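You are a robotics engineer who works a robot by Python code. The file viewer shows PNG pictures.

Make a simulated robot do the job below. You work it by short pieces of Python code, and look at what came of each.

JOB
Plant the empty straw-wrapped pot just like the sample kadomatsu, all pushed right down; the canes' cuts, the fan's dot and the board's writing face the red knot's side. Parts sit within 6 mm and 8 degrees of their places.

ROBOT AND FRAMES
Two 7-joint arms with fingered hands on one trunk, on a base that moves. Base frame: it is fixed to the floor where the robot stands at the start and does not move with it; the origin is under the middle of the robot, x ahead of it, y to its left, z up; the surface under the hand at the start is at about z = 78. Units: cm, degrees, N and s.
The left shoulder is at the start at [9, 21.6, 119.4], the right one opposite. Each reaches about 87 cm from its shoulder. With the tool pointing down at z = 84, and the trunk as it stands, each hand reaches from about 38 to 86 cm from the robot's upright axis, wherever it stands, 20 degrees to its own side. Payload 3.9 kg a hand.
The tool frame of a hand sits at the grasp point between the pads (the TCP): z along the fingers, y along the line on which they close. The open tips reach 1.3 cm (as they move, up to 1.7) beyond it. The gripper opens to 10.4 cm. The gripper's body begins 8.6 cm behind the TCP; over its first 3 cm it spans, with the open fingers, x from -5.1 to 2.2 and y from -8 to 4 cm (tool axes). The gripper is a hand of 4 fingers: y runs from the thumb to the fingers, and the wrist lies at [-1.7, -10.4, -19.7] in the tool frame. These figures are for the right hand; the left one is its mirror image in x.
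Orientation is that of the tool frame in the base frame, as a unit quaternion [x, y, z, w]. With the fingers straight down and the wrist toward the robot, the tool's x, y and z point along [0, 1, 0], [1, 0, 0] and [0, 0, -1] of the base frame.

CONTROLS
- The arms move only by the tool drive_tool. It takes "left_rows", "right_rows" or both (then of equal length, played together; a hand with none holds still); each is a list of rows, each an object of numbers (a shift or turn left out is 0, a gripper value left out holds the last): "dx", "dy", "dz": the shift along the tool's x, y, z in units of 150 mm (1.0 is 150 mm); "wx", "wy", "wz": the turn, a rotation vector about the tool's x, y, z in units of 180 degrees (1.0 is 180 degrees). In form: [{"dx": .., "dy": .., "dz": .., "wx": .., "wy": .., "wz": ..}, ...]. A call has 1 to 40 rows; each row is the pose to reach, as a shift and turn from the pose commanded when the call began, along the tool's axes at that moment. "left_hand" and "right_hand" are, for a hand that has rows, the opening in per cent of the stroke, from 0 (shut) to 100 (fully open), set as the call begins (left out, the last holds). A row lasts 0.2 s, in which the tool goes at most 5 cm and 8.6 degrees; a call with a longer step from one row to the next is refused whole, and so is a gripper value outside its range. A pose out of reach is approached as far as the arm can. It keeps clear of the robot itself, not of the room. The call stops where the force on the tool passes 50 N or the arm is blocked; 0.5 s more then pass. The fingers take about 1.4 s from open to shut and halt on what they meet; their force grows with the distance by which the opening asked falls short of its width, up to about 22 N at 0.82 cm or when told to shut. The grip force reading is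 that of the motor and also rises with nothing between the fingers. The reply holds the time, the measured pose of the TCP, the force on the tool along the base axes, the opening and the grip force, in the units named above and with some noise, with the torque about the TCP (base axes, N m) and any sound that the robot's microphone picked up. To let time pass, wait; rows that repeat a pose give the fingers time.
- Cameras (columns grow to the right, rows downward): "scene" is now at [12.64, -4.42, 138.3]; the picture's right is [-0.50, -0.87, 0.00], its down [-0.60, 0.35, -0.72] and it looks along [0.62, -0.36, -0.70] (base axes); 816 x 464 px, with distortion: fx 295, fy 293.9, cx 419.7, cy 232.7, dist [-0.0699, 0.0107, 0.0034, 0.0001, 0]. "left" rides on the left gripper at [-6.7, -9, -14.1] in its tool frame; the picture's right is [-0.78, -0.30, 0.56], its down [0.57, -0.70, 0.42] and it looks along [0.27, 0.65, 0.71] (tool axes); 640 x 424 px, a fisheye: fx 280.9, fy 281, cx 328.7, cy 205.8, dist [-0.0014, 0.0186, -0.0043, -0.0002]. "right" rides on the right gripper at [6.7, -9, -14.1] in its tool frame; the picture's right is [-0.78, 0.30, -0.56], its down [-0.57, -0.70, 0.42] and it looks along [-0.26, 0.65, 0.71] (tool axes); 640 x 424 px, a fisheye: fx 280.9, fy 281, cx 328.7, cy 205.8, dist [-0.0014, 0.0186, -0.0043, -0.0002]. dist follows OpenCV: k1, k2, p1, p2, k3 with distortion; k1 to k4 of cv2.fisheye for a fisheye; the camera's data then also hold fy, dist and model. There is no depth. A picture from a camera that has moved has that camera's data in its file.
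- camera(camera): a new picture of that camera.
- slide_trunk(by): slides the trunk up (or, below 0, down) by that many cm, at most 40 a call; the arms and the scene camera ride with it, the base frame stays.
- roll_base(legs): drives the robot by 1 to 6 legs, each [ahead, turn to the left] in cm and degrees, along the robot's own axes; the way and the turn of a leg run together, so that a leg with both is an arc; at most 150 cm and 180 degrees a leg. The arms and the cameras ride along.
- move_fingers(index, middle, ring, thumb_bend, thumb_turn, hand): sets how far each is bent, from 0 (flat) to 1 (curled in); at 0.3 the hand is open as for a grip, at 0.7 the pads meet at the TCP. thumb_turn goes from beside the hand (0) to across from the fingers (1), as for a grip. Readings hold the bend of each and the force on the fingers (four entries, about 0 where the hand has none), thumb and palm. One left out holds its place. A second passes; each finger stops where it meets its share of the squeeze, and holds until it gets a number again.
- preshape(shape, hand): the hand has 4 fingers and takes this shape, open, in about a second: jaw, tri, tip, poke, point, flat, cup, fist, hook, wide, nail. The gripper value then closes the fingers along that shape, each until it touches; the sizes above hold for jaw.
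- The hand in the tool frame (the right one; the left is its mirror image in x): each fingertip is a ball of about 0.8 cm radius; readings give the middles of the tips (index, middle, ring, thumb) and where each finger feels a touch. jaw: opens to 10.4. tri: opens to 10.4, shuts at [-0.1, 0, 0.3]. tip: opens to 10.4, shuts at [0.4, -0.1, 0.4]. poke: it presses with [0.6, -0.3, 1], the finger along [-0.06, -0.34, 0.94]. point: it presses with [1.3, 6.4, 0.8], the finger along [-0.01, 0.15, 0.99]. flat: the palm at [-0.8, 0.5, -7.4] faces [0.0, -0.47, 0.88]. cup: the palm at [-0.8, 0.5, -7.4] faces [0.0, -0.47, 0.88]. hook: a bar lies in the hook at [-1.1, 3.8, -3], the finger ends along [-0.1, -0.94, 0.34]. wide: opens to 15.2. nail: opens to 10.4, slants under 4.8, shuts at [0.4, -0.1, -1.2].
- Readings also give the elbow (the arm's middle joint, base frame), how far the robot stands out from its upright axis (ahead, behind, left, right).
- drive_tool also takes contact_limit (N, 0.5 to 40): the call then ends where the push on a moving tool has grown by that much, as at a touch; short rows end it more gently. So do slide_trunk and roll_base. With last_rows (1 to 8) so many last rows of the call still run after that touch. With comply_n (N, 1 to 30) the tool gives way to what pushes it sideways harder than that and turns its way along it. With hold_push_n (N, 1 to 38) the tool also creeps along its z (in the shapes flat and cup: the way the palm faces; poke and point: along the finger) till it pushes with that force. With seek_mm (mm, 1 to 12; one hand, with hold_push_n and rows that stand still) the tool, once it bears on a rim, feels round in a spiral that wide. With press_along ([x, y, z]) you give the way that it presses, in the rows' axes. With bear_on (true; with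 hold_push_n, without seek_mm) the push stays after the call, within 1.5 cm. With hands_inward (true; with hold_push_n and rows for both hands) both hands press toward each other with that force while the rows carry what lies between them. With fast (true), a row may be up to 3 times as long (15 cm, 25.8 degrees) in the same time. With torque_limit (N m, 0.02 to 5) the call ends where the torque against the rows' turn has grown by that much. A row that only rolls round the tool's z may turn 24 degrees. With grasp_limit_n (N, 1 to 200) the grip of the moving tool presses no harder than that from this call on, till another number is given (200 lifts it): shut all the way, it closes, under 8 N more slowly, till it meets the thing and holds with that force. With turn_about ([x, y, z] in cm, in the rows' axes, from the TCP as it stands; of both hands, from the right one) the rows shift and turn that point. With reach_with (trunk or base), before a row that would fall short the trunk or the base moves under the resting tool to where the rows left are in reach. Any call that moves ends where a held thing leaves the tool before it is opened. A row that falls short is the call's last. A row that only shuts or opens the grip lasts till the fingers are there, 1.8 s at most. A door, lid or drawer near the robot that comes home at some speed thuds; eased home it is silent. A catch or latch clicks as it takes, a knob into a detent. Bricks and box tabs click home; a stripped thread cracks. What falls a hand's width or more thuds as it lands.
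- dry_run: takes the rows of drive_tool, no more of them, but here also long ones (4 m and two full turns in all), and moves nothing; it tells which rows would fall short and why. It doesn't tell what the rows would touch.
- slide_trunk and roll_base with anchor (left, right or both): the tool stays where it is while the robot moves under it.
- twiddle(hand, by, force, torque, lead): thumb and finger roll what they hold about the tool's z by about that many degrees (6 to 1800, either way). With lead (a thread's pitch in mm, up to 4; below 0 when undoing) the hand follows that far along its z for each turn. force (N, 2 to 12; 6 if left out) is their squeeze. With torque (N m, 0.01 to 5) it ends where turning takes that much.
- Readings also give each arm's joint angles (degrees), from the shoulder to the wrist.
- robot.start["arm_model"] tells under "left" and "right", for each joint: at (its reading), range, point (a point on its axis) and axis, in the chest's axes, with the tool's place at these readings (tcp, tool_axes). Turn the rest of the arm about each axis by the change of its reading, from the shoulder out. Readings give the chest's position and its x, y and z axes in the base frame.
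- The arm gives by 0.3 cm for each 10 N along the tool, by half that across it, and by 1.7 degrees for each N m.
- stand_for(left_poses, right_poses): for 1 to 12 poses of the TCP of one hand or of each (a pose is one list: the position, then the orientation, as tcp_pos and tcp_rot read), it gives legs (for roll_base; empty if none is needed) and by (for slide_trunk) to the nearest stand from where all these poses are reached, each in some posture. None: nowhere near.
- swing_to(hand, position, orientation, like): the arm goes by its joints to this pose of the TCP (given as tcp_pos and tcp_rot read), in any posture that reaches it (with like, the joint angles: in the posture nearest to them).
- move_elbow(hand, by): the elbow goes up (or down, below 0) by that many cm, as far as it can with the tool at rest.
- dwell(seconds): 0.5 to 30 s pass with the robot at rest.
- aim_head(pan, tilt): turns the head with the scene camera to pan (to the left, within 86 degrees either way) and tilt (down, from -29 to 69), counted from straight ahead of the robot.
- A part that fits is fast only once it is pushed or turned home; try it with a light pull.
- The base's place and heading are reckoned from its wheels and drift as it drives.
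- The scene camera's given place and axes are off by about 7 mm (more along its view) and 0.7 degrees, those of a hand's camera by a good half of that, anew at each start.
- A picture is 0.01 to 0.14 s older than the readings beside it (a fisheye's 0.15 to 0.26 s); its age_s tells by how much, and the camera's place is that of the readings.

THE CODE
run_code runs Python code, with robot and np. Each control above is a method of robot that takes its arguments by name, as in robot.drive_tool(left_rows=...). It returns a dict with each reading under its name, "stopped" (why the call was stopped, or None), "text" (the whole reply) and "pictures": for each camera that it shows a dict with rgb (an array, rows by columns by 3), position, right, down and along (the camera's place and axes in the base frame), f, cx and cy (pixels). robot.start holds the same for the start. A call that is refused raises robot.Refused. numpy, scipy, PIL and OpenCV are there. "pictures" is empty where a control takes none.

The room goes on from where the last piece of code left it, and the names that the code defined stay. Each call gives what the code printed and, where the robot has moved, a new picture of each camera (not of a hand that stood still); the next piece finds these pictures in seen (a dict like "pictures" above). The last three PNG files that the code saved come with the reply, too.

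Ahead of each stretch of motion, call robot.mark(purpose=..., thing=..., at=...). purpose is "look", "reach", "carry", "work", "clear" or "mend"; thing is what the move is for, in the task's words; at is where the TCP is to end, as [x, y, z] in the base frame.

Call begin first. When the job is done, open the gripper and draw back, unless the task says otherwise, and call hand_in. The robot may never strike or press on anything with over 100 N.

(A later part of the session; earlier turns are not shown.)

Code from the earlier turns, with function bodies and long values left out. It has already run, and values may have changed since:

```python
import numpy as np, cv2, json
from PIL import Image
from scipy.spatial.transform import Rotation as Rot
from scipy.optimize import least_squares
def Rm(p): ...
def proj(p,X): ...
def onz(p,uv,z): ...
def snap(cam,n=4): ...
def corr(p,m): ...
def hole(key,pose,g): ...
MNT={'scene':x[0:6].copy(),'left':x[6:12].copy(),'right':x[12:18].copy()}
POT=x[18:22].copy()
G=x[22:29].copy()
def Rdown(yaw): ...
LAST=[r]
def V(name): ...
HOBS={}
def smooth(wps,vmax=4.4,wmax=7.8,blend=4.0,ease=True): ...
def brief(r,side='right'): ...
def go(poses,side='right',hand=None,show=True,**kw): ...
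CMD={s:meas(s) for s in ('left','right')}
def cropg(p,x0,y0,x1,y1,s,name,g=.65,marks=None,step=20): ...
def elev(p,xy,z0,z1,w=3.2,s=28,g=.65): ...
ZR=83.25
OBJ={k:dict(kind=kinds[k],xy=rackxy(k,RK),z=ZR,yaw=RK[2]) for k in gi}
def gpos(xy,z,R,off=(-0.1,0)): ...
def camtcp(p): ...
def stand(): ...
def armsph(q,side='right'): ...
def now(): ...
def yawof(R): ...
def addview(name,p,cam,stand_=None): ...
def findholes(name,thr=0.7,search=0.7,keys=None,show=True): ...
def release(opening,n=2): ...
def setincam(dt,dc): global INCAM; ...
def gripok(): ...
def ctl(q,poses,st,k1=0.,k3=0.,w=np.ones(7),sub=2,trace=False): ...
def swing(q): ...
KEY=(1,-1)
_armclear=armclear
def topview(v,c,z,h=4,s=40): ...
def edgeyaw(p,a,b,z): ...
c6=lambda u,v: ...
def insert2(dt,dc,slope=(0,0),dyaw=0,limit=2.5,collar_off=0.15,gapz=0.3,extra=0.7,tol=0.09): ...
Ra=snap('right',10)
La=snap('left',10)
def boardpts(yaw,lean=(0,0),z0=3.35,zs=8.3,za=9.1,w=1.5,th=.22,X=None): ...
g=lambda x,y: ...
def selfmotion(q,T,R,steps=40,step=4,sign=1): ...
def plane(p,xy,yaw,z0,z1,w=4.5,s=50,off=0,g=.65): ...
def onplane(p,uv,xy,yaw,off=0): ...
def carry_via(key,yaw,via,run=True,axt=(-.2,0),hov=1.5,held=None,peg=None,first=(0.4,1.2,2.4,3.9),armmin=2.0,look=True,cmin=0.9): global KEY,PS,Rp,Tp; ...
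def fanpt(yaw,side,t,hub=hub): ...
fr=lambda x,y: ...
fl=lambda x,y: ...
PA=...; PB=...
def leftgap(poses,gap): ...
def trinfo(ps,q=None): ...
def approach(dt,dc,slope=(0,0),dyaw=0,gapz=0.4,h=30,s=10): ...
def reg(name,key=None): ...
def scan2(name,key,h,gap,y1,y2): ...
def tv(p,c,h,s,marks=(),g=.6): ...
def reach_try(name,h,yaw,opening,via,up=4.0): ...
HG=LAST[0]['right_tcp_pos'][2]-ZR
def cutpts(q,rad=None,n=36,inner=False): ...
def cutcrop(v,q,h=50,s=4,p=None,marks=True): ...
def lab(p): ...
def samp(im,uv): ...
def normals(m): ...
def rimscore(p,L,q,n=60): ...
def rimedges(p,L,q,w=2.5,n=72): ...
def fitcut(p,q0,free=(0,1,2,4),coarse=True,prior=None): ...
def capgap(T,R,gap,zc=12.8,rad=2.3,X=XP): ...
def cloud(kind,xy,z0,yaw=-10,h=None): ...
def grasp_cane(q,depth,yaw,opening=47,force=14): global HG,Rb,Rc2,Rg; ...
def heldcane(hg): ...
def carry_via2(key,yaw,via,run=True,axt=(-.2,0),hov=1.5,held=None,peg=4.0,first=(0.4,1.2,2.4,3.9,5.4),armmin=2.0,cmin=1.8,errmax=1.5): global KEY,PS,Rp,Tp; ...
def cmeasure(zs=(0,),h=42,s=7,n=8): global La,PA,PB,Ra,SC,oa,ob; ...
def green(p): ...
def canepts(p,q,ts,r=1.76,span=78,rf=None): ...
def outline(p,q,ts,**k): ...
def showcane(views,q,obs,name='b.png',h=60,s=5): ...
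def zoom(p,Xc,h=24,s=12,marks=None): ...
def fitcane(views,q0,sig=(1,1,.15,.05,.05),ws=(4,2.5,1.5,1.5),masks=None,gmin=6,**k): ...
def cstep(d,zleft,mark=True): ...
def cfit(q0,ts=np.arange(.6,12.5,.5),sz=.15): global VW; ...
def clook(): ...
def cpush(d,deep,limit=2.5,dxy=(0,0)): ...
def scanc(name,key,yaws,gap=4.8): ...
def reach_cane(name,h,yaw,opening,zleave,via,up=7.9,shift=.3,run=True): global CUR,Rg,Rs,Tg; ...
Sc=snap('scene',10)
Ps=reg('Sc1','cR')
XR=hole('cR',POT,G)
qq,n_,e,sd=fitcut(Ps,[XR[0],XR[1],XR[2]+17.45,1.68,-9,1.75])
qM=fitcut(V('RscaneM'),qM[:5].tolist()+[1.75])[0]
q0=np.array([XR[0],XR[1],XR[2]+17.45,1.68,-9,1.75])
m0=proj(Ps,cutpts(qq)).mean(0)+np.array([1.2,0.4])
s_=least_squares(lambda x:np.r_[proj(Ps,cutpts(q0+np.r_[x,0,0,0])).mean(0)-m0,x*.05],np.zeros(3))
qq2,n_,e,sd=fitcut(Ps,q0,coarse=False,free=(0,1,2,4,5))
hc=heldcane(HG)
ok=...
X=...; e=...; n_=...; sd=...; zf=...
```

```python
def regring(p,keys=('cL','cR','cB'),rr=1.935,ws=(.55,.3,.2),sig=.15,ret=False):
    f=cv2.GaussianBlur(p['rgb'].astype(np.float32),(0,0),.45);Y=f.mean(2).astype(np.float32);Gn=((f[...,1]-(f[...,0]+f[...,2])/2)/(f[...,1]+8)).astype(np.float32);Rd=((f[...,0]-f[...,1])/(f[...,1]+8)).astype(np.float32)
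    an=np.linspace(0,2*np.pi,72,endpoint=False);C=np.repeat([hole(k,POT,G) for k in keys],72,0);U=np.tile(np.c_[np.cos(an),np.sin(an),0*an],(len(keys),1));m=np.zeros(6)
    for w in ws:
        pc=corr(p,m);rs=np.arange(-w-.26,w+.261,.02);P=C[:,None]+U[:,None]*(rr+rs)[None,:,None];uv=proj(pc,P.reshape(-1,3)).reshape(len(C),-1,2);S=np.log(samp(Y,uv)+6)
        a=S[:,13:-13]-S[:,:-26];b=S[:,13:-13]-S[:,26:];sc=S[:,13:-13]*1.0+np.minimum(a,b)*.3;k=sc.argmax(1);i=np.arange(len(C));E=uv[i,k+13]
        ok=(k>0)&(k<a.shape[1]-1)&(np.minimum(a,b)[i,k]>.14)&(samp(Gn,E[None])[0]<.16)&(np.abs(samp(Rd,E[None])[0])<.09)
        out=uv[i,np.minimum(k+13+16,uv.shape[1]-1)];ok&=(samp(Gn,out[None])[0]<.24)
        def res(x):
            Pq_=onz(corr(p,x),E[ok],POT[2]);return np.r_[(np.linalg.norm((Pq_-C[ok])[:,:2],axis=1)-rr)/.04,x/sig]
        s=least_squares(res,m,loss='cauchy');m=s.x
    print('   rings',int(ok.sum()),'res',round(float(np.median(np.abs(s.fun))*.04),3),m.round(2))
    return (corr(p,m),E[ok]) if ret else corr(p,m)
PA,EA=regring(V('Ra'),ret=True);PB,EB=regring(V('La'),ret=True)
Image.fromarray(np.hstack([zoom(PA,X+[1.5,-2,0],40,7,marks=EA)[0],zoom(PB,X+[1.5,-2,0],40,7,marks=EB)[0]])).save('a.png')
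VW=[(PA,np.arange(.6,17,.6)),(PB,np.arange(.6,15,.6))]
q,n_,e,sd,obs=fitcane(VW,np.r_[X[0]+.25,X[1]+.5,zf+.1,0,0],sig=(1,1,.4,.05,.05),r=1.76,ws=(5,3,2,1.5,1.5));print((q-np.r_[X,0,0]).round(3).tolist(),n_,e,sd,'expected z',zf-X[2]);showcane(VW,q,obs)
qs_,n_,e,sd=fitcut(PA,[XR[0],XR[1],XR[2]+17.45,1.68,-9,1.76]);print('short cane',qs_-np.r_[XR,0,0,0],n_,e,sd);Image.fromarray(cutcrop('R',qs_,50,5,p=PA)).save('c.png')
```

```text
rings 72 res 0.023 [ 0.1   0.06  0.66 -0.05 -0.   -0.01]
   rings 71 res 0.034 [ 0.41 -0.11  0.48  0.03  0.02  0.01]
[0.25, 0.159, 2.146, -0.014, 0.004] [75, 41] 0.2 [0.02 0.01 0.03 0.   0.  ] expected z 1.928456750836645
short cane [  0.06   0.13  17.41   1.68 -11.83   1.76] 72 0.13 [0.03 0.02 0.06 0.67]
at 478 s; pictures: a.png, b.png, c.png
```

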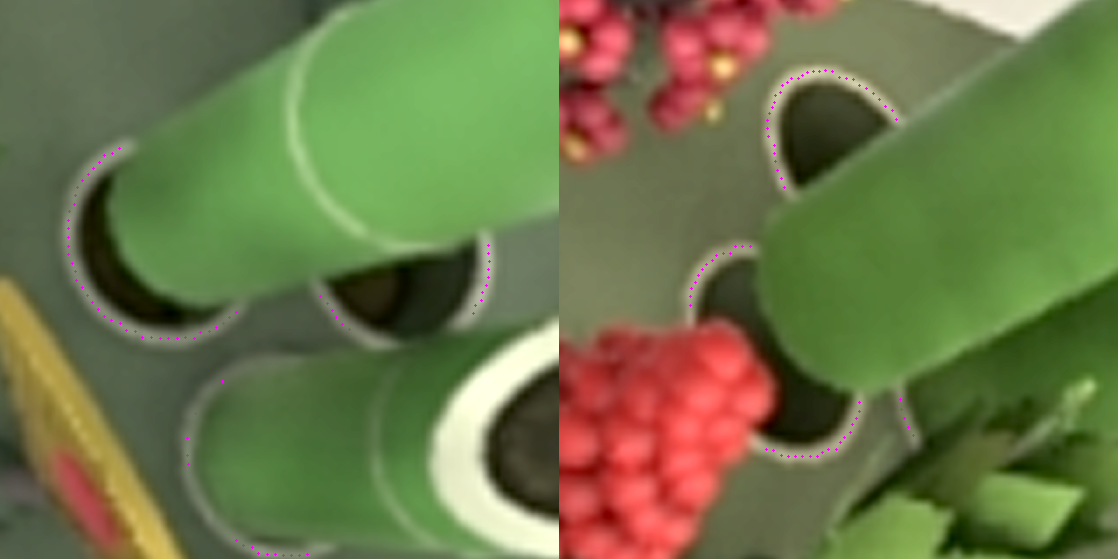

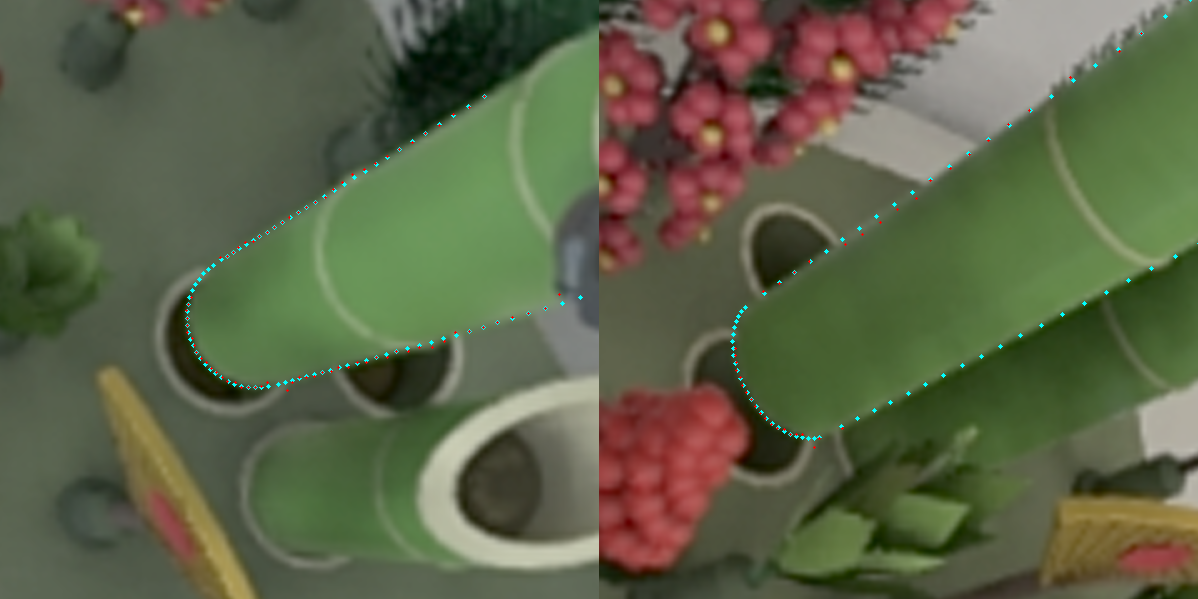

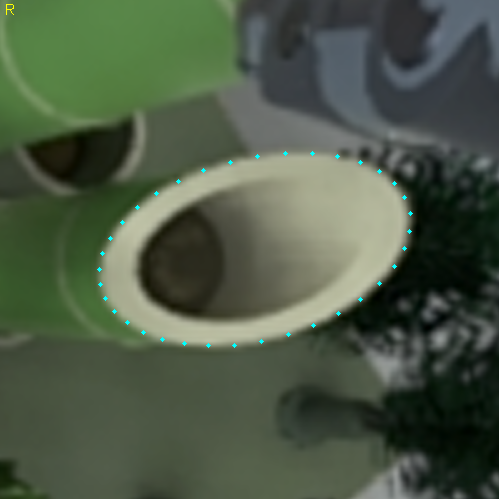

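```python
def cmeasure2(n=8):
    global PA,PB,Ra,La
    Ra=snap('right',n);La=snap('left',n);addview('Ra',Ra,'right',1);addview('La',La,'left',1);PA=regring(V('Ra'));PB=regring(V('La'))
def clook2(fit=True,ts=(np.arange(.6,17,.6),np.arange(.6,15,.6))):
    cmeasure2();X=hole(KEY,POT,G);d,d2=[PA['position']+Rm(PA)@c-X for c in INCAM];sl=(d2-d)[:2]/(d2-d)[2];print('tracked',d.round(3).tolist(),sl.round(3))
    if fit and d[2]>0:
        q,n_,e,sd,obs=fitcane([(PA,ts[0]),(PB,ts[1])],np.r_[X+d,sl],sig=(.3,.3,.1,.01,.01),r=1.76,ws=(2,1.5,1.5));print('fit',(q-np.r_[X,0,0]).round(3).tolist(),n_,e)
    qq=np.r_[X+[0,0,max(0,d[2])],0,0];t_=np.arange(.6,3,.5)
    Image.fromarray(np.hstack([zoom(PA,X+[0,0,.5],marks=outline(PA,qq,t_,r=1.76)[0][::2])[0],zoom(PB,X+[0,0,1],marks=outline(PB,qq,t_,r=1.76)[0][::2])[0]])).save('a.png');return d
d=q[:3]-X;setincam(d,d+10*np.r_[q[3:],1])
r=cstep(d,0.4);print(brief(r));d=clook2()
```

```text
t=479.7 stop=None pos=[89.83, 6.63, 108.5] F=[-0.7, 0.0, -1.0] M=[0.02, -0.04, 0.02] gap=2.6 ff=[5.0, 8.8, 0.1, 0.0, 12.2, 0.0]
   rings 69 res 0.021 [ 0.04  0.12  0.45 -0.01 -0.05 -0.07]
   rings 63 res 0.02 [ 0.43 -0.11  0.51  0.    0.01 -0.04]
tracked [0.04, -0.008, 0.462] [-0.01  0.  ]
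fit [0.145, -0.191, 0.496, -0.019, 0.011] [72, 29] 0.24
at 480 s; pictures: scene, right, a.png
```

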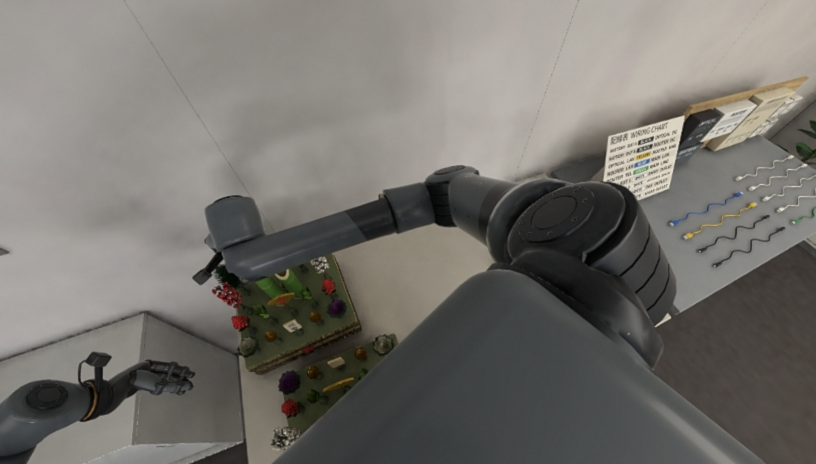

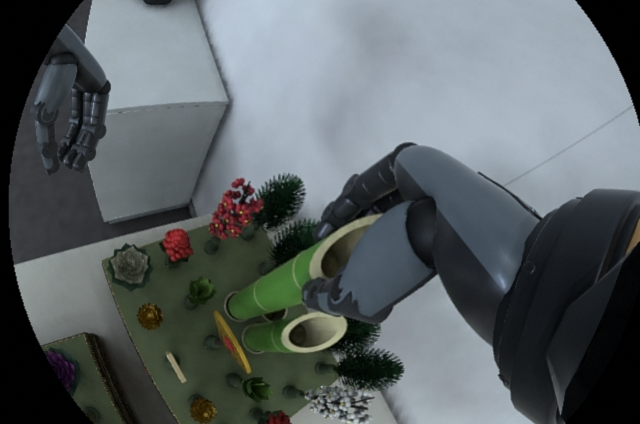

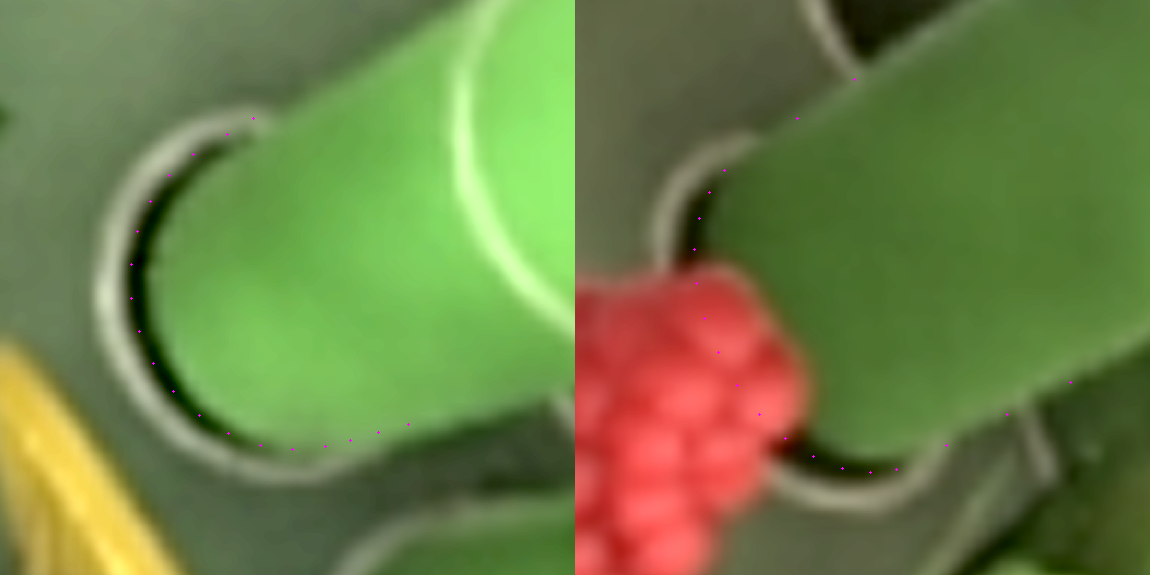

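```python
d=np.array([.135,-.17,.48]);setincam(d,d+10*np.array([-.017,.008,1]))
r=cstep(d,0.3,mark=False);print(brief(r));d=clook2()
```

```text
t=480.7 stop=None pos=[89.7, 6.71, 108.36] F=[0.5, -0.1, -2.5] M=[0.01, -0.03, -0.01] gap=2.49 ff=[4.9, 9.1, 0.1, 0.0, 12.3, 0.0]
   rings 54 res 0.022 [-0.01 -0.02  0.67  0.06 -0.31 -0.66]
   rings 63 res 0.021 [ 0.43 -0.06  0.46 -0.02 -0.   -0.14]
tracked [-0.13, -0.022, 0.312] [-0.01  0.01]
fit [-0.072, -0.268, -0.907, -0.013, 0.024] [72, 24] 0.31
at 481 s; pictures: scene, a.png
```

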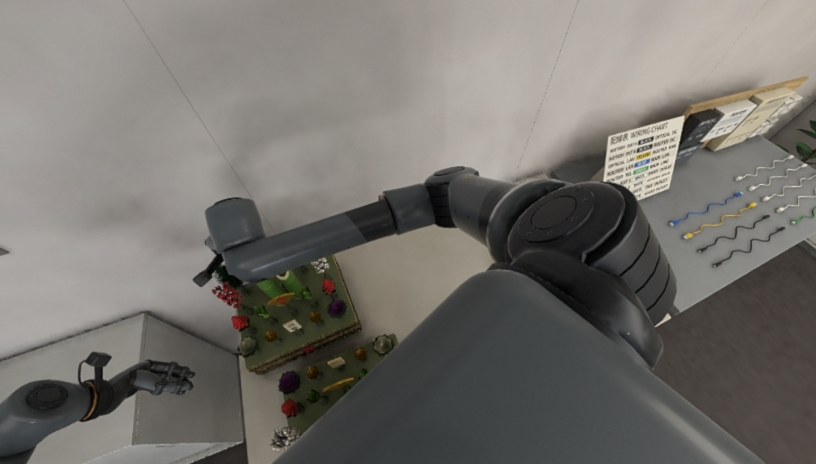

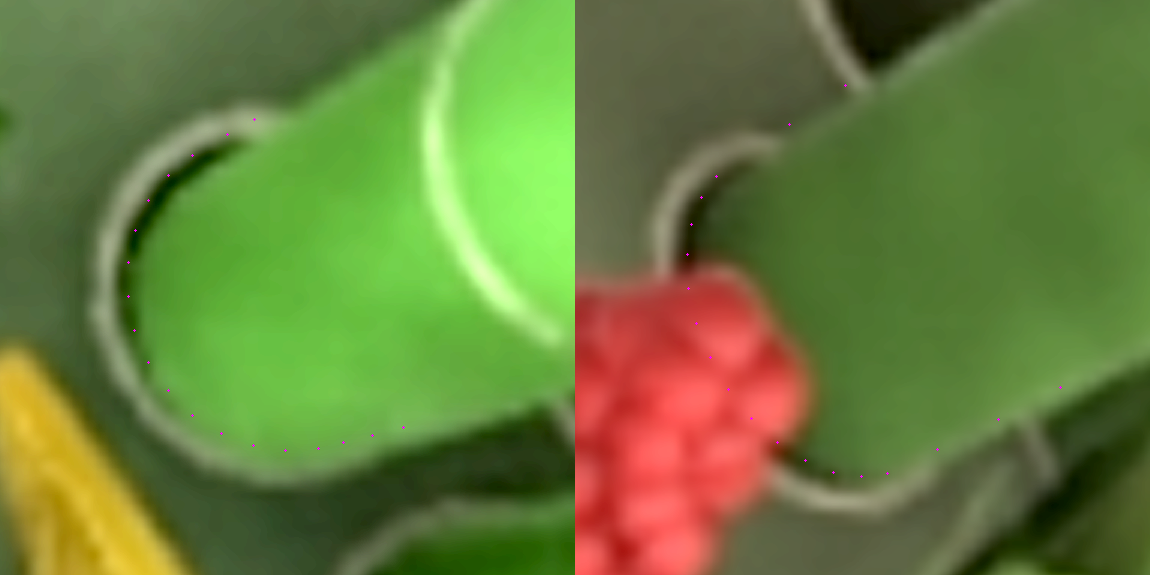

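```python
print('cmd',CMD['right'][0],Rot.from_matrix(now()[1]@CMD['right'][1].T).as_rotvec(degrees=True))
Ra2=snap('right',8)
ims=[cropg(P_,210,270,290,335,5,None) for P_ in (Rc2,VW[0][0],Ra,Ra2)]
for im in ims:
    for x_ in range(0,400,50): cv2.line(im,(x_,0),(x_,324),(255,0,255),1) if x_ in (100,) else None
    cv2.line(im,(0,250),(399,250),(255,0,255),1)
Image.fromarray(np.vstack([np.hstack(ims[:2]),np.hstack(ims[2:])])).save('b.png')
VW2=[(PA,np.arange(.6,17,.6)),(PB,np.arange(.6,15,.6))]
q2,n_,e,sd,obs=fitcane(VW2,np.r_[X+[-.1,-.2,.3],-.013,.015],sig=(.3,.3,.01,.02,.02),r=1.76,ws=(3,2,1.5,1.5));print((q2-np.r_[X,0,0]).round(3).tolist(),n_,e);showcane(VW2,q2,obs,'c.png')
r=robot.dwell(seconds=0.5) if False else None
```

```text
cmd [ 89.49   6.77 108.01] [-0.01  0.17  0.07]
[-0.372, -0.16, 0.299, 0.014, 0.018] [70, 19] 0.32
at 481 s; pictures: b.png, c.png
```

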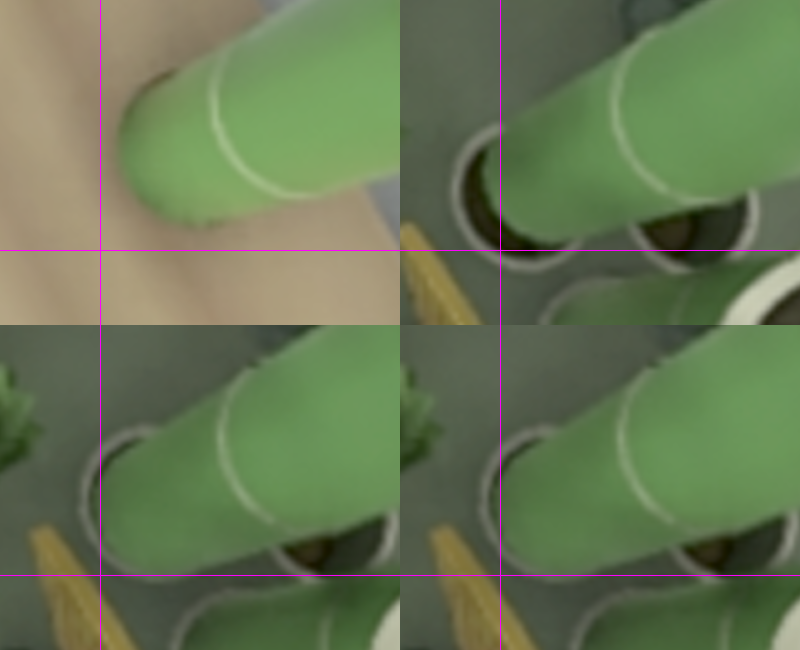

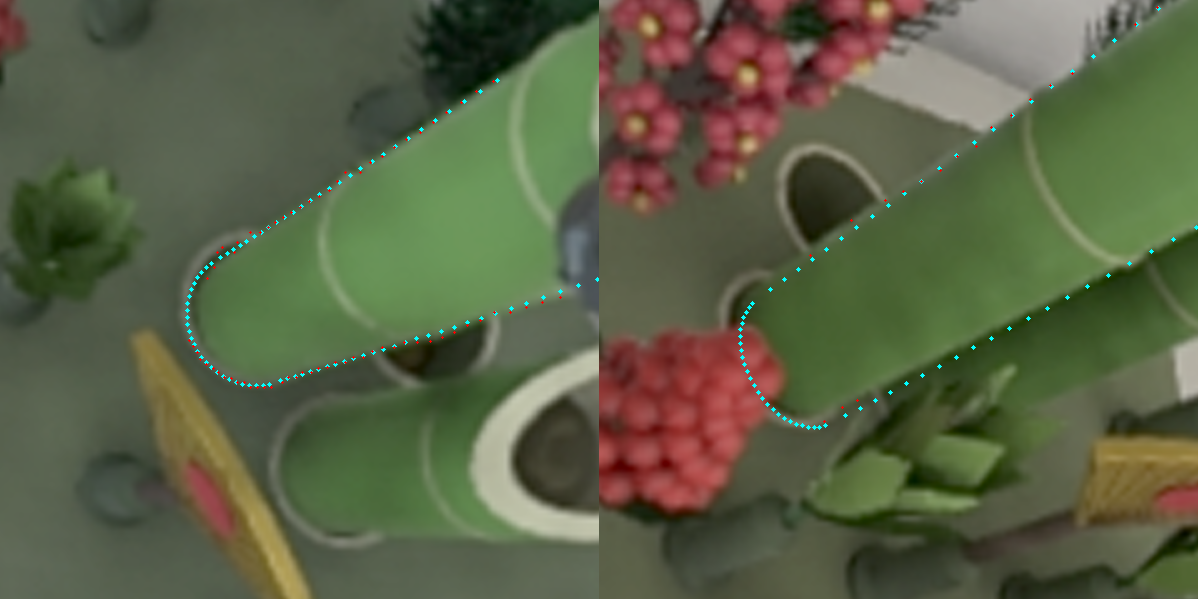

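```python
print(LAST[0]['right_fingertips'])
def sides(d,sl,ts=(np.arange(1.0,15,.5),np.arange(1.6,14,.5)),name='b.png'):
    X=hole(KEY,POT,G);VW=[(PA,ts[0]),(PB,ts[1])]
    q,n_,e,sd,obs=fitcane(VW,np.r_[X+d,sl],sig=(.5,.5,.002,.03,.03),r=1.76,ws=(3,2,1.5,1.5),span=3);print('sides',(q-np.r_[X,0,0]).round(3).tolist(),n_,e,sd);return q[:3]-X,q[3:]
d=np.array([-.04,-.235,.3]);setincam(d,d+10*np.array([-.013,.02,1]))
r=cstep(d,0.3,mark=False);print(brief(r),r['right_fingertips']);d=clook2(fit=False);d_,sl_=sides(d,[-.013,.02])
```

```text
[[0.8, 1.74, 0.41], [-1.08, 2.11, 0.44], [-2.98, -0.42, -6.54], [-0.12, -2.23, 0.26]]
t=481.5 stop=None pos=[89.71, 6.99, 108.22] F=[0.3, 0.2, -0.4] M=[0.0, -0.01, -0.02] gap=2.5 ff=[4.9, 9.5, 0.1, 0.0, 12.4, 0.0] [[0.8, 1.74, 0.41], [-1.08, 2.11, 0.44], [-2.98, -0.42, -6.54], [0.04, -2.36, 0.23]]
   rings 71 res 0.022 [ 0.04  0.14  0.53 -0.02 -0.03 -0.04]
   rings 61 res 0.02 [ 0.42 -0.09  0.48  0.03 -0.   -0.01]
tracked [0.017, -0.084, 0.252] [-0.02  0.02]
sides [0.053, -0.11, 0.252, -0.02, 0.021] [56, 24] 0.28 [0.03 0.02 0.   0.   0.  ]
at 482 s; pictures: scene, a.png
```

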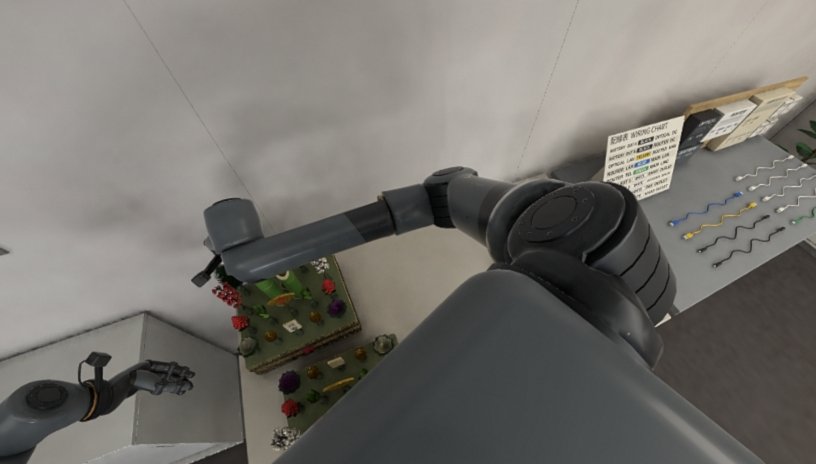

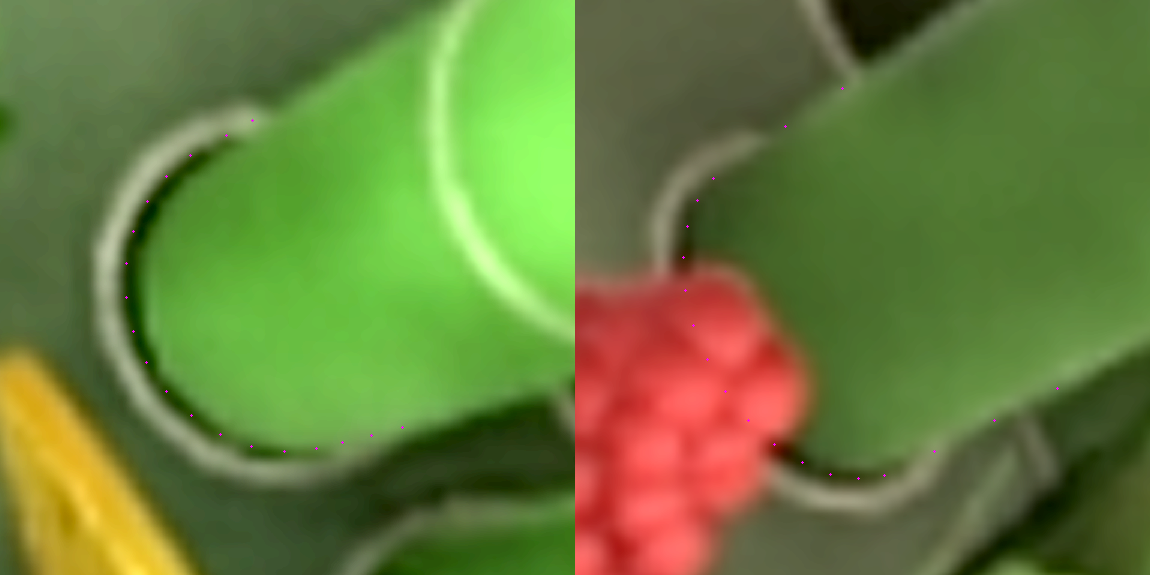

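```python
def cpush(d,deep,limit=2.5,dxy=(0,0),slow_end=True):
    T,R=CMD['right'];tot=d[2]+deep;zs=[0.0,0.05]+list(np.arange(.18,d[2]+.7,.15))
    zs+=list(np.arange(zs[-1]+.3,d[2]+3.6,.42));zs+=list(np.arange(zs[-1]+.25,tot+.01,.22))
    r=go([(T+[dxy[0],dxy[1],-z],R) for z in zs],contact_limit=limit,show=False);print(brief(r),r['stopped']);return r
r=cpush(np.array([.08,-.1,.38]),4.7,dxy=(-.08,.11));d=clook2(fit=False);print(LAST[0]['right_tcp_pos'][2]-POT[2],HG)
```

```text
t=485.7 stop=stopped in row 18 (right hand): the force on the tool changed by as much as was asked; the commanded pose now lies on the row's line, as far along as the tool got pos=[89.84, 7.13, 104.51] F=[-0.3, 0.7, -0.2] M=[-0.03, 0.04, 0.0] gap=2.5 ff=[4.9, 9.6, 0.0, 0.0, 12.8, 0.1] stopped in row 18 (right hand): the force on the tool changed by as much as was asked; the commanded pose now lies on the row's line, as far along as the tool got
   rings 65 res 0.02 [-0.02  0.    0.26  0.03 -0.05 -0.02]
   rings 62 res 0.02 [ 0.39 -0.09  0.44 -0.03 -0.01 -0.03]
tracked [0.013, 0.158, -3.318] [-0.01  0.01]
17.708456750836646 17.53
at 486 s; pictures: scene, right, a.png
```

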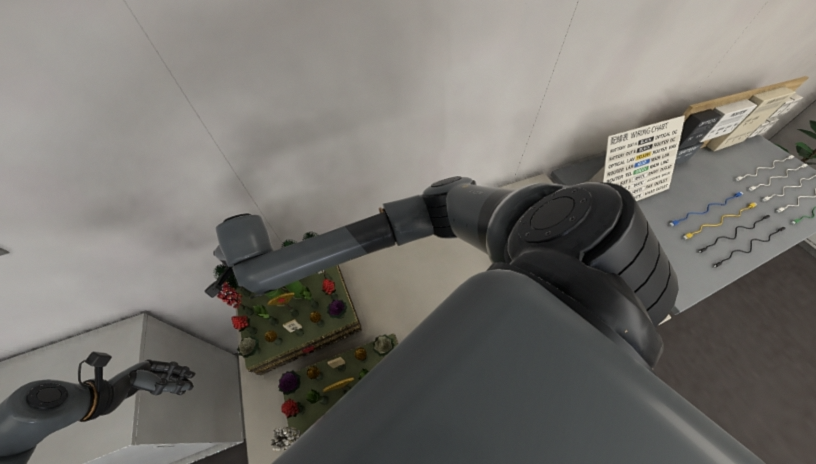

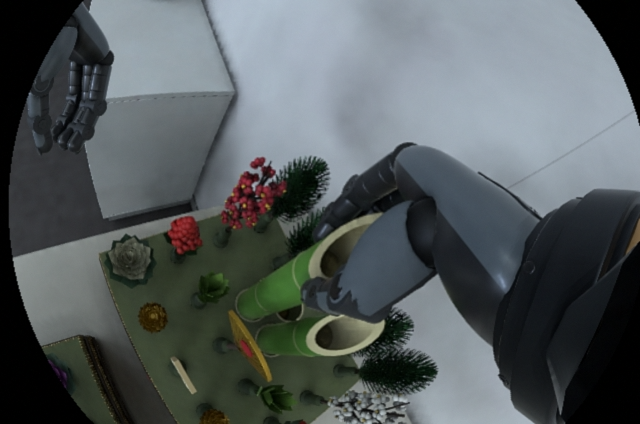

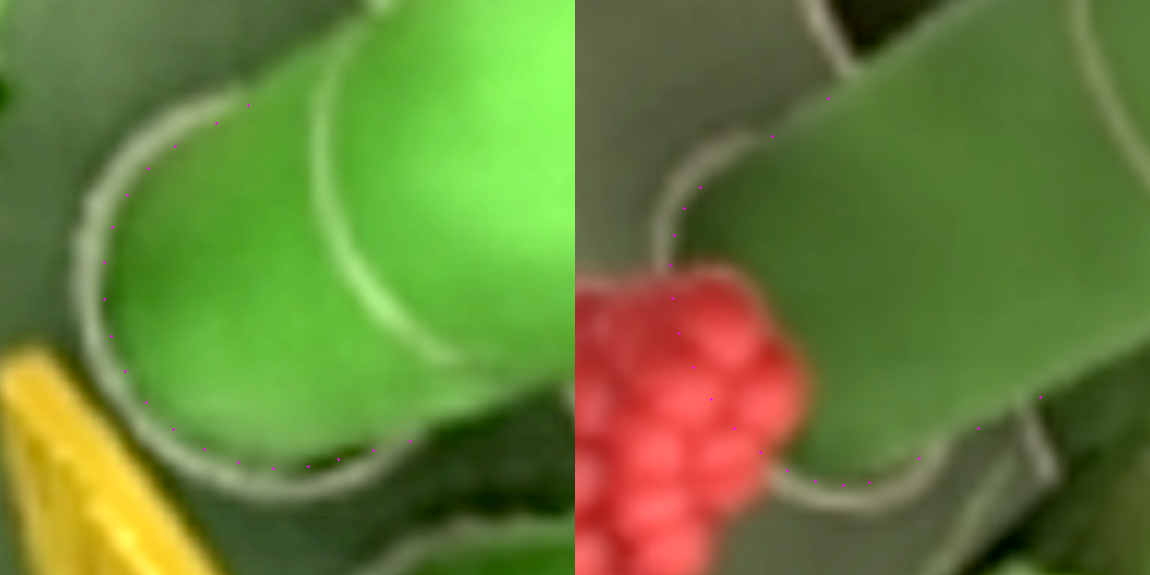

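```python
pp=V('Ra');Tc=camtcp(Ra)[0];ztop=Tc[2]+(qM[2]-camtcp(Rc2)[0][2])
qq,n_,e,sd=fitcut(pp,[Tc[0]+.05,Tc[1]-.3,ztop,1.68,-6,1.75],free=(0,1,4),coarse=False);print(qq,n_,e,sd,'tool',yawof(now()[1]),'-> cut yaw',qq[4]-3.7)
Image.fromarray(np.hstack([cropg(Ra,270,190,400,320,5,None,g=.75,marks=proj(pp,cutpts(qq))),cropg(Rc2,270,190,400,320,5,None,g=.75,marks=proj(pp,cutpts(qq)))])).save('a.png')
if abs(qq[4]-3.7+8.8)<3.5:
    La0=La;PB0=PB;release(45,n=2);cmeasure2()
    Image.fromarray(np.hstack([elev(PB0,X[:2],X[2]-1,X[2]+17,w=3,s=50),elev(PB0 | {'rgb':La['rgb']},X[:2],X[2]-1,X[2]+17,w=3,s=50)])).save('b.png')
    for z in (23.2,23.35,23.5): print(fitcut(PA,[X[0],X[1],X[2]+z,1.68,-9,1.75],free=(0,1,4),coarse=False))
```

```text
[ 90.01   6.6  110.12   1.68  -2.57   1.75] 27 0.09 [0.02 0.01 0.87] tool 25.137423394696505 -> cut yaw -6.2675473043622265
open 4.68 [-0.2, 0.8, -0.7]
   rings 55 res 0.018 [ 0.01 -0.09  0.06  0.04  0.    0.04]
   rings 61 res 0.02 [ 0.41 -0.11  0.48  0.02 -0.01  0.02]
(array([ 90.45,   6.22, 110.  ,   1.68,  -2.29,   1.75]), 17, 0.35, array([0.03, 0.01, 1.95]))
(array([ 90.44,   6.21, 110.15,   1.68,  -5.26,   1.75]), 19, 0.4, array([0.03, 0.01, 1.83]))
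(array([ 90.32,   6.23, 110.3 ,   1.68,  -7.  ,   1.75]), 19, 0.28, array([0.03, 0.01, 1.9 ]))
at 487 s; pictures: scene, right, a.png, b.png
```

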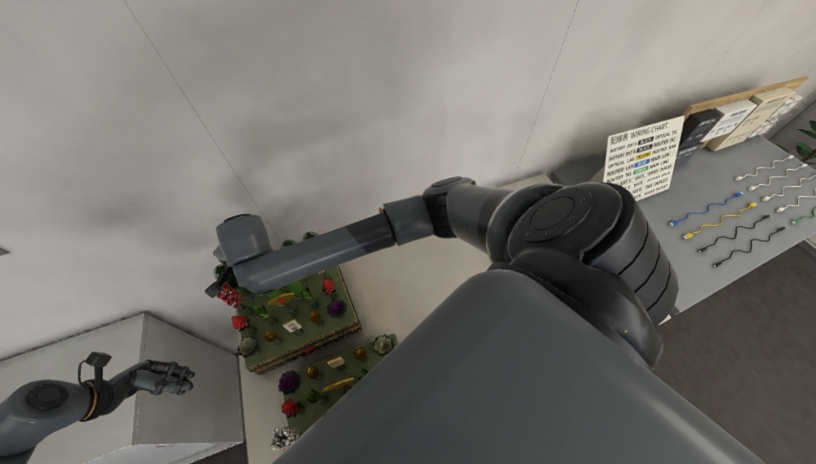

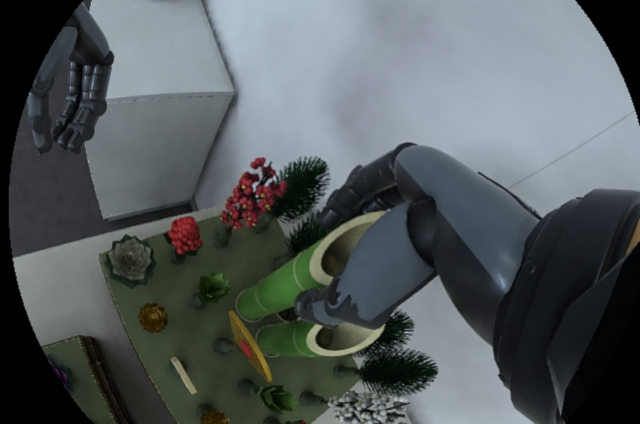

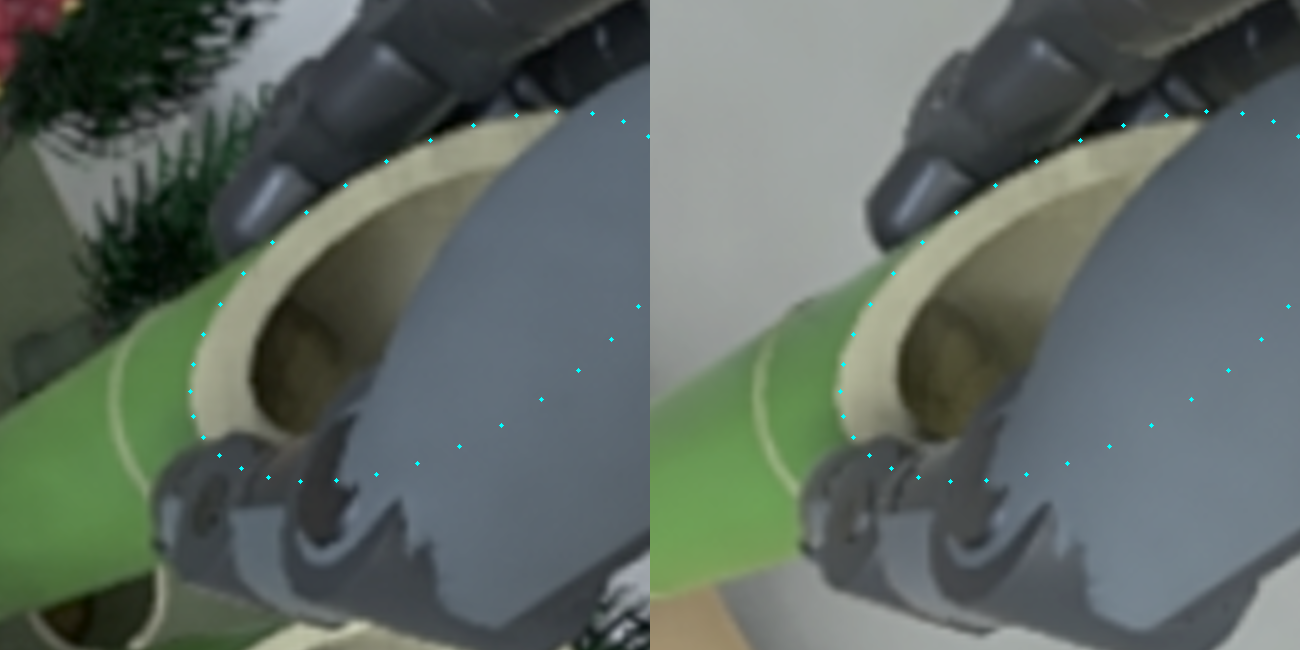

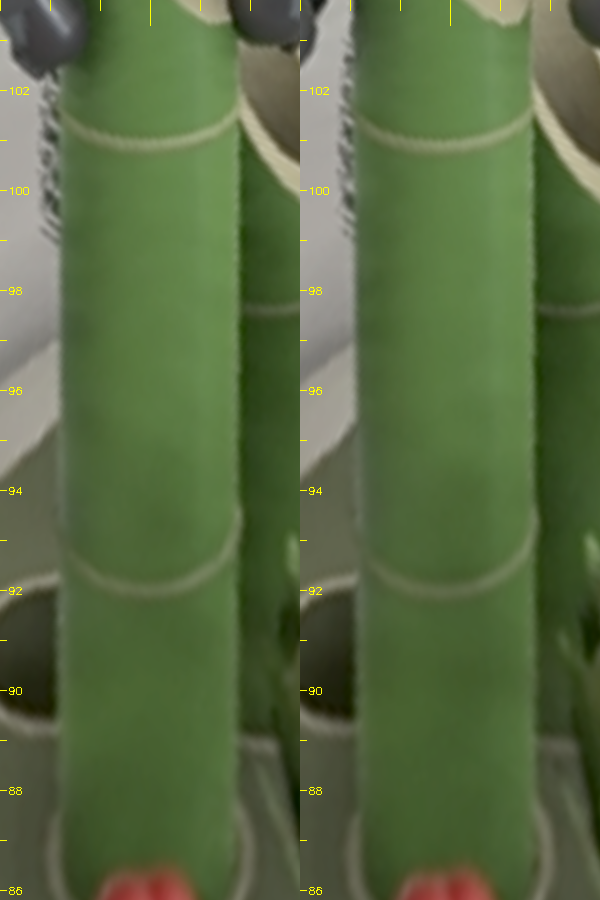

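```python
print(LAST[0]['right_joint angles']);hT=29.6-5.75
for via in ([(88,-18,119,20),(81,-46,120,18),(57.6,-73,120,24)],[(88,-18,119,10),(83,-46,121,5),(57.6,-73,120,24)],[(88,-18,122,25),(83,-44,123,25),(57.6,-73,120,24)]):
    reach_cane('caneT',hT,24,45,116.5,via,up=8.1,run=False)
```

```text
[41.5, 29.5, -65.1, 95.7, 18.0, -65.0, 60.7]
   posture q2max 94 q6max -44 end [-47, 50, 52, 77, 103, -75, -75]
30 every row is in reach (1.84, 'caneT', 71, [-1.2, 3.3, 0.4]) (-9, 'HIGH ELBOW', 0)
   min [-58.  30. -65.  83.  19. -83. -68.] max [ 48.  94.  66. 136. 108. -44.  60.] err 0.37
   posture q2max 90 q6max -53 end [-47, 50, 52, 77, 102, -76, -75]
30 every row is in reach (1.84, 'caneT', 71, [-1.2, 3.3, 0.4]) (13.8, 'caneT', 30, [49.0, -79.0, 127.0])
   min [-58.  30. -65.  83.  19. -83. -68.] max [ 48.  90.  66. 136. 107. -53.  60.] err 0.07
   posture q2max 92 q6max -49 end [-44, 48, 54, 77, 98, -79, -74]
30 every row is in reach (1.84, 'caneT', 71, [-1.2, 3.3, 0.4]) (13.8, 'caneT', 30, [49.0, -79.0, 127.0])
   min [-53.  30. -65.  84.  19. -86. -67.] max [ 48.  92.  67. 135. 103. -49.  60.] err 0.04
at 487 s; pictures: scene
```

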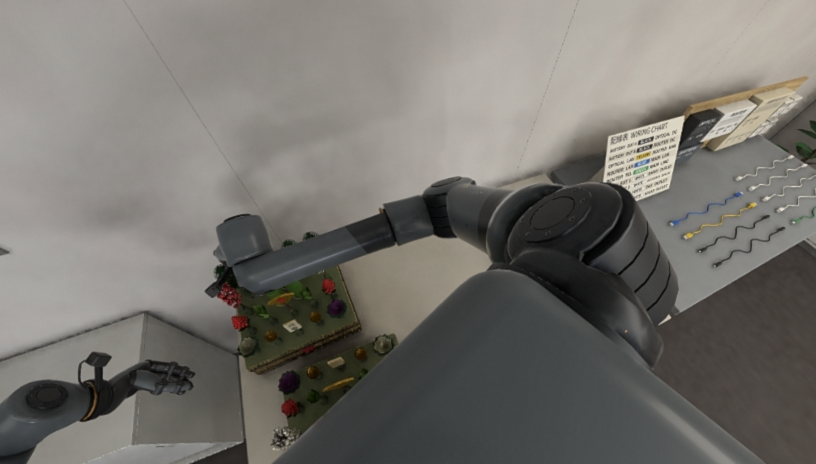

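```python
T,R=now();SM=selfmotion(LAST[0]['right_joint angles'],T,R,16,8,1)
Rg=Rdown(24);Tg=gpos(OBJ['caneT']['xy'],ZR+hT,Rg)
out=smooth([(T,R),(np.r_[T[:2],116.5],R),(np.array([88,-18,119.]),Rdown(20)),(np.array([81,-46,120.]),Rdown(20)),(np.array([57.6,-73,120.]),Rg),(Tg,Rg)],4.2,8,3)
XB=hole('cB',POT,G);Rp_=Rdown(28)
back=smooth([(Tg,Rg),(Tg+[0,0,8],Rg),(np.array([68,-62,120.]),Rdown(26)),(np.array([88,-38,128.]),Rdown(28)),(np.array([96,-16,135.]),Rp_),(np.r_[XB[:2],135],Rp_),(np.r_[XB[:2],XB[2]+hT],Rp_)],4.2,8,3)
for q in SM[0:13:2]:
    t1=ctl(q,out,stand(),0,0,sub=1,trace=True);Q1=np.array([t[0] for t in t1]);t2=ctl(Q1[-1],back,stand(),0,0,sub=1,trace=True);Q2=np.array([t[0] for t in t2])
    print(q.round().astype(int),armsph(q)[1].round(1),'out q2max',Q1[:,1].max().round(),'q1min',Q1[:,0].min().round(),'err',round(max(t[1] for t in t1),1),'| back q2max',Q2[:,1].max().round(),'err',round(max(t[1] for t in t2),1),Q2[-1].round().astype(int),_armclear([(T,R)],q,())[0][:2])
```

```text
[ 42  30 -65  95  18 -65  60] [ 66.4 -30.5 125.3] out q2max 95.0 q1min -59.0 err 0.2 | back q2max 146.0 err 25.6 [-65 146  49 105  35 -26 107] (13.8, 'caneM')
[ 35  24 -57  94  13 -68  52] [ 63.7 -29.  122.2] out q2max 63.0 q1min -46.0 err 0.0 | back q2max 95.0 err 0.1 [ 51  41 -65 100  33 -62  56] (13.8, 'caneM')
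[ 29  17 -49  93   8 -70  44] [ 60.8 -26.8 119.7] out q2max 46.0 q1min -36.0 err 0.0 | back q2max 66.0 err 0.0 [ 43  36 -56  99  29 -66  49] (13.8, 'caneM')
[ 24   9 -41  91   2 -71  35] [ 57.9 -24.  118. ] out q2max 43.0 q1min -27.0 err 0.0 | back q2max 48.0 err 0.0 [ 36  28 -46  98  23 -71  40] (13.8, 'caneM')
[ 19   0 -34  90  -4 -71  27] [ 55.1 -20.7 117. ] out q2max 42.0 q1min -19.0 err 0.2 | back q2max 39.0 err 0.0 [ 31  19 -37  96  16 -75  31] (12.7, 's(2, 2)')
[ 16  -8 -27  88 -11 -70  18] [ 52.6 -17.1 116.9] out q2max 42.0 q1min -19.0 err 1.1 | back q2max 39.0 err 0.0 [ 31  18 -37  96  16 -75  30] (10.6, 's(2, 2)')
[ 14 -18 -20  87 -18 -68  10] [ 50.5 -13.4 117.6] out q2max 42.0 q1min -19.0 err 2.2 | back q2max 39.0 err 0.0 [ 31  18 -37  96  16 -75  30] (9.0, 'scL')
at 487 s; pictures: none, as the robot has not moved
```

```python
robot.mark(purpose='reach',thing='tall cane in the rack (elbow down first)',at=[float(v) for v in Tg])
r=robot.move_elbow(hand='right',by=-5.5);LAST[0]=r;print(brief(r),r['right_joint angles'],r['right_elbow'])
qT=reach_cane('caneT',hT,24,45,116.5,[(88,-18,119,22),(81,-46,120,22),(57.6,-73,120,24)],up=8.1,run=True)
if qT is not None:
    qT=fitcut(V('RscaneT'),qT[:5].tolist()+[1.75])[0];print(qT)
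```

```text
t=488.2 stop=None pos=[89.71, 7.12, 104.39] F=[-0.5, -0.4, 0.7] M=[0.04, -0.03, 0.04] gap=4.68 ff=[0.0, 0.1, 0.0, 0.1, 0.0, 0.0] [29.1, 17.4, -49.4, 93.3, 8.5, -69.6, 44.6] [61.1, -27.11, 119.72]
   posture q2max 46 q6max -70 end [-32, 41, 64, 78, 83, -90, -74]
30 every row is in reach (1.84, 'caneT', 71, [-1.2, 3.3, 0.4]) (13.8, 'caneT', 30, [49.0, -79.0, 127.0])
   min [-37.  18. -49.  84.   9. -99. -66.] max [ 35.  46.  73. 134.  89. -70.  44.] err 0.0
t=494.6 stop=None pos=[56.95, -72.7, 115.08] F=[-0.4, -0.2, -0.6] M=[0.01, 0.01, 0.0] gap=4.68 ff=[0.0, 0.0, 0.1, 0.1, 0.0, 0.0]
[-35.5, 42.7, 70.9, 85.0, 86.0, -97.1, -66.2]
[ 57.47 -73.18 113.26   1.68 -13.78   1.76] 36 0.2 [0.05 0.01 0.07 1.09] [ 57.23 -72.77 114.92]
[ 57.42 -73.16 113.34   1.68 -13.33   1.75]
at 495 s; pictures: scene, right, a.png
```

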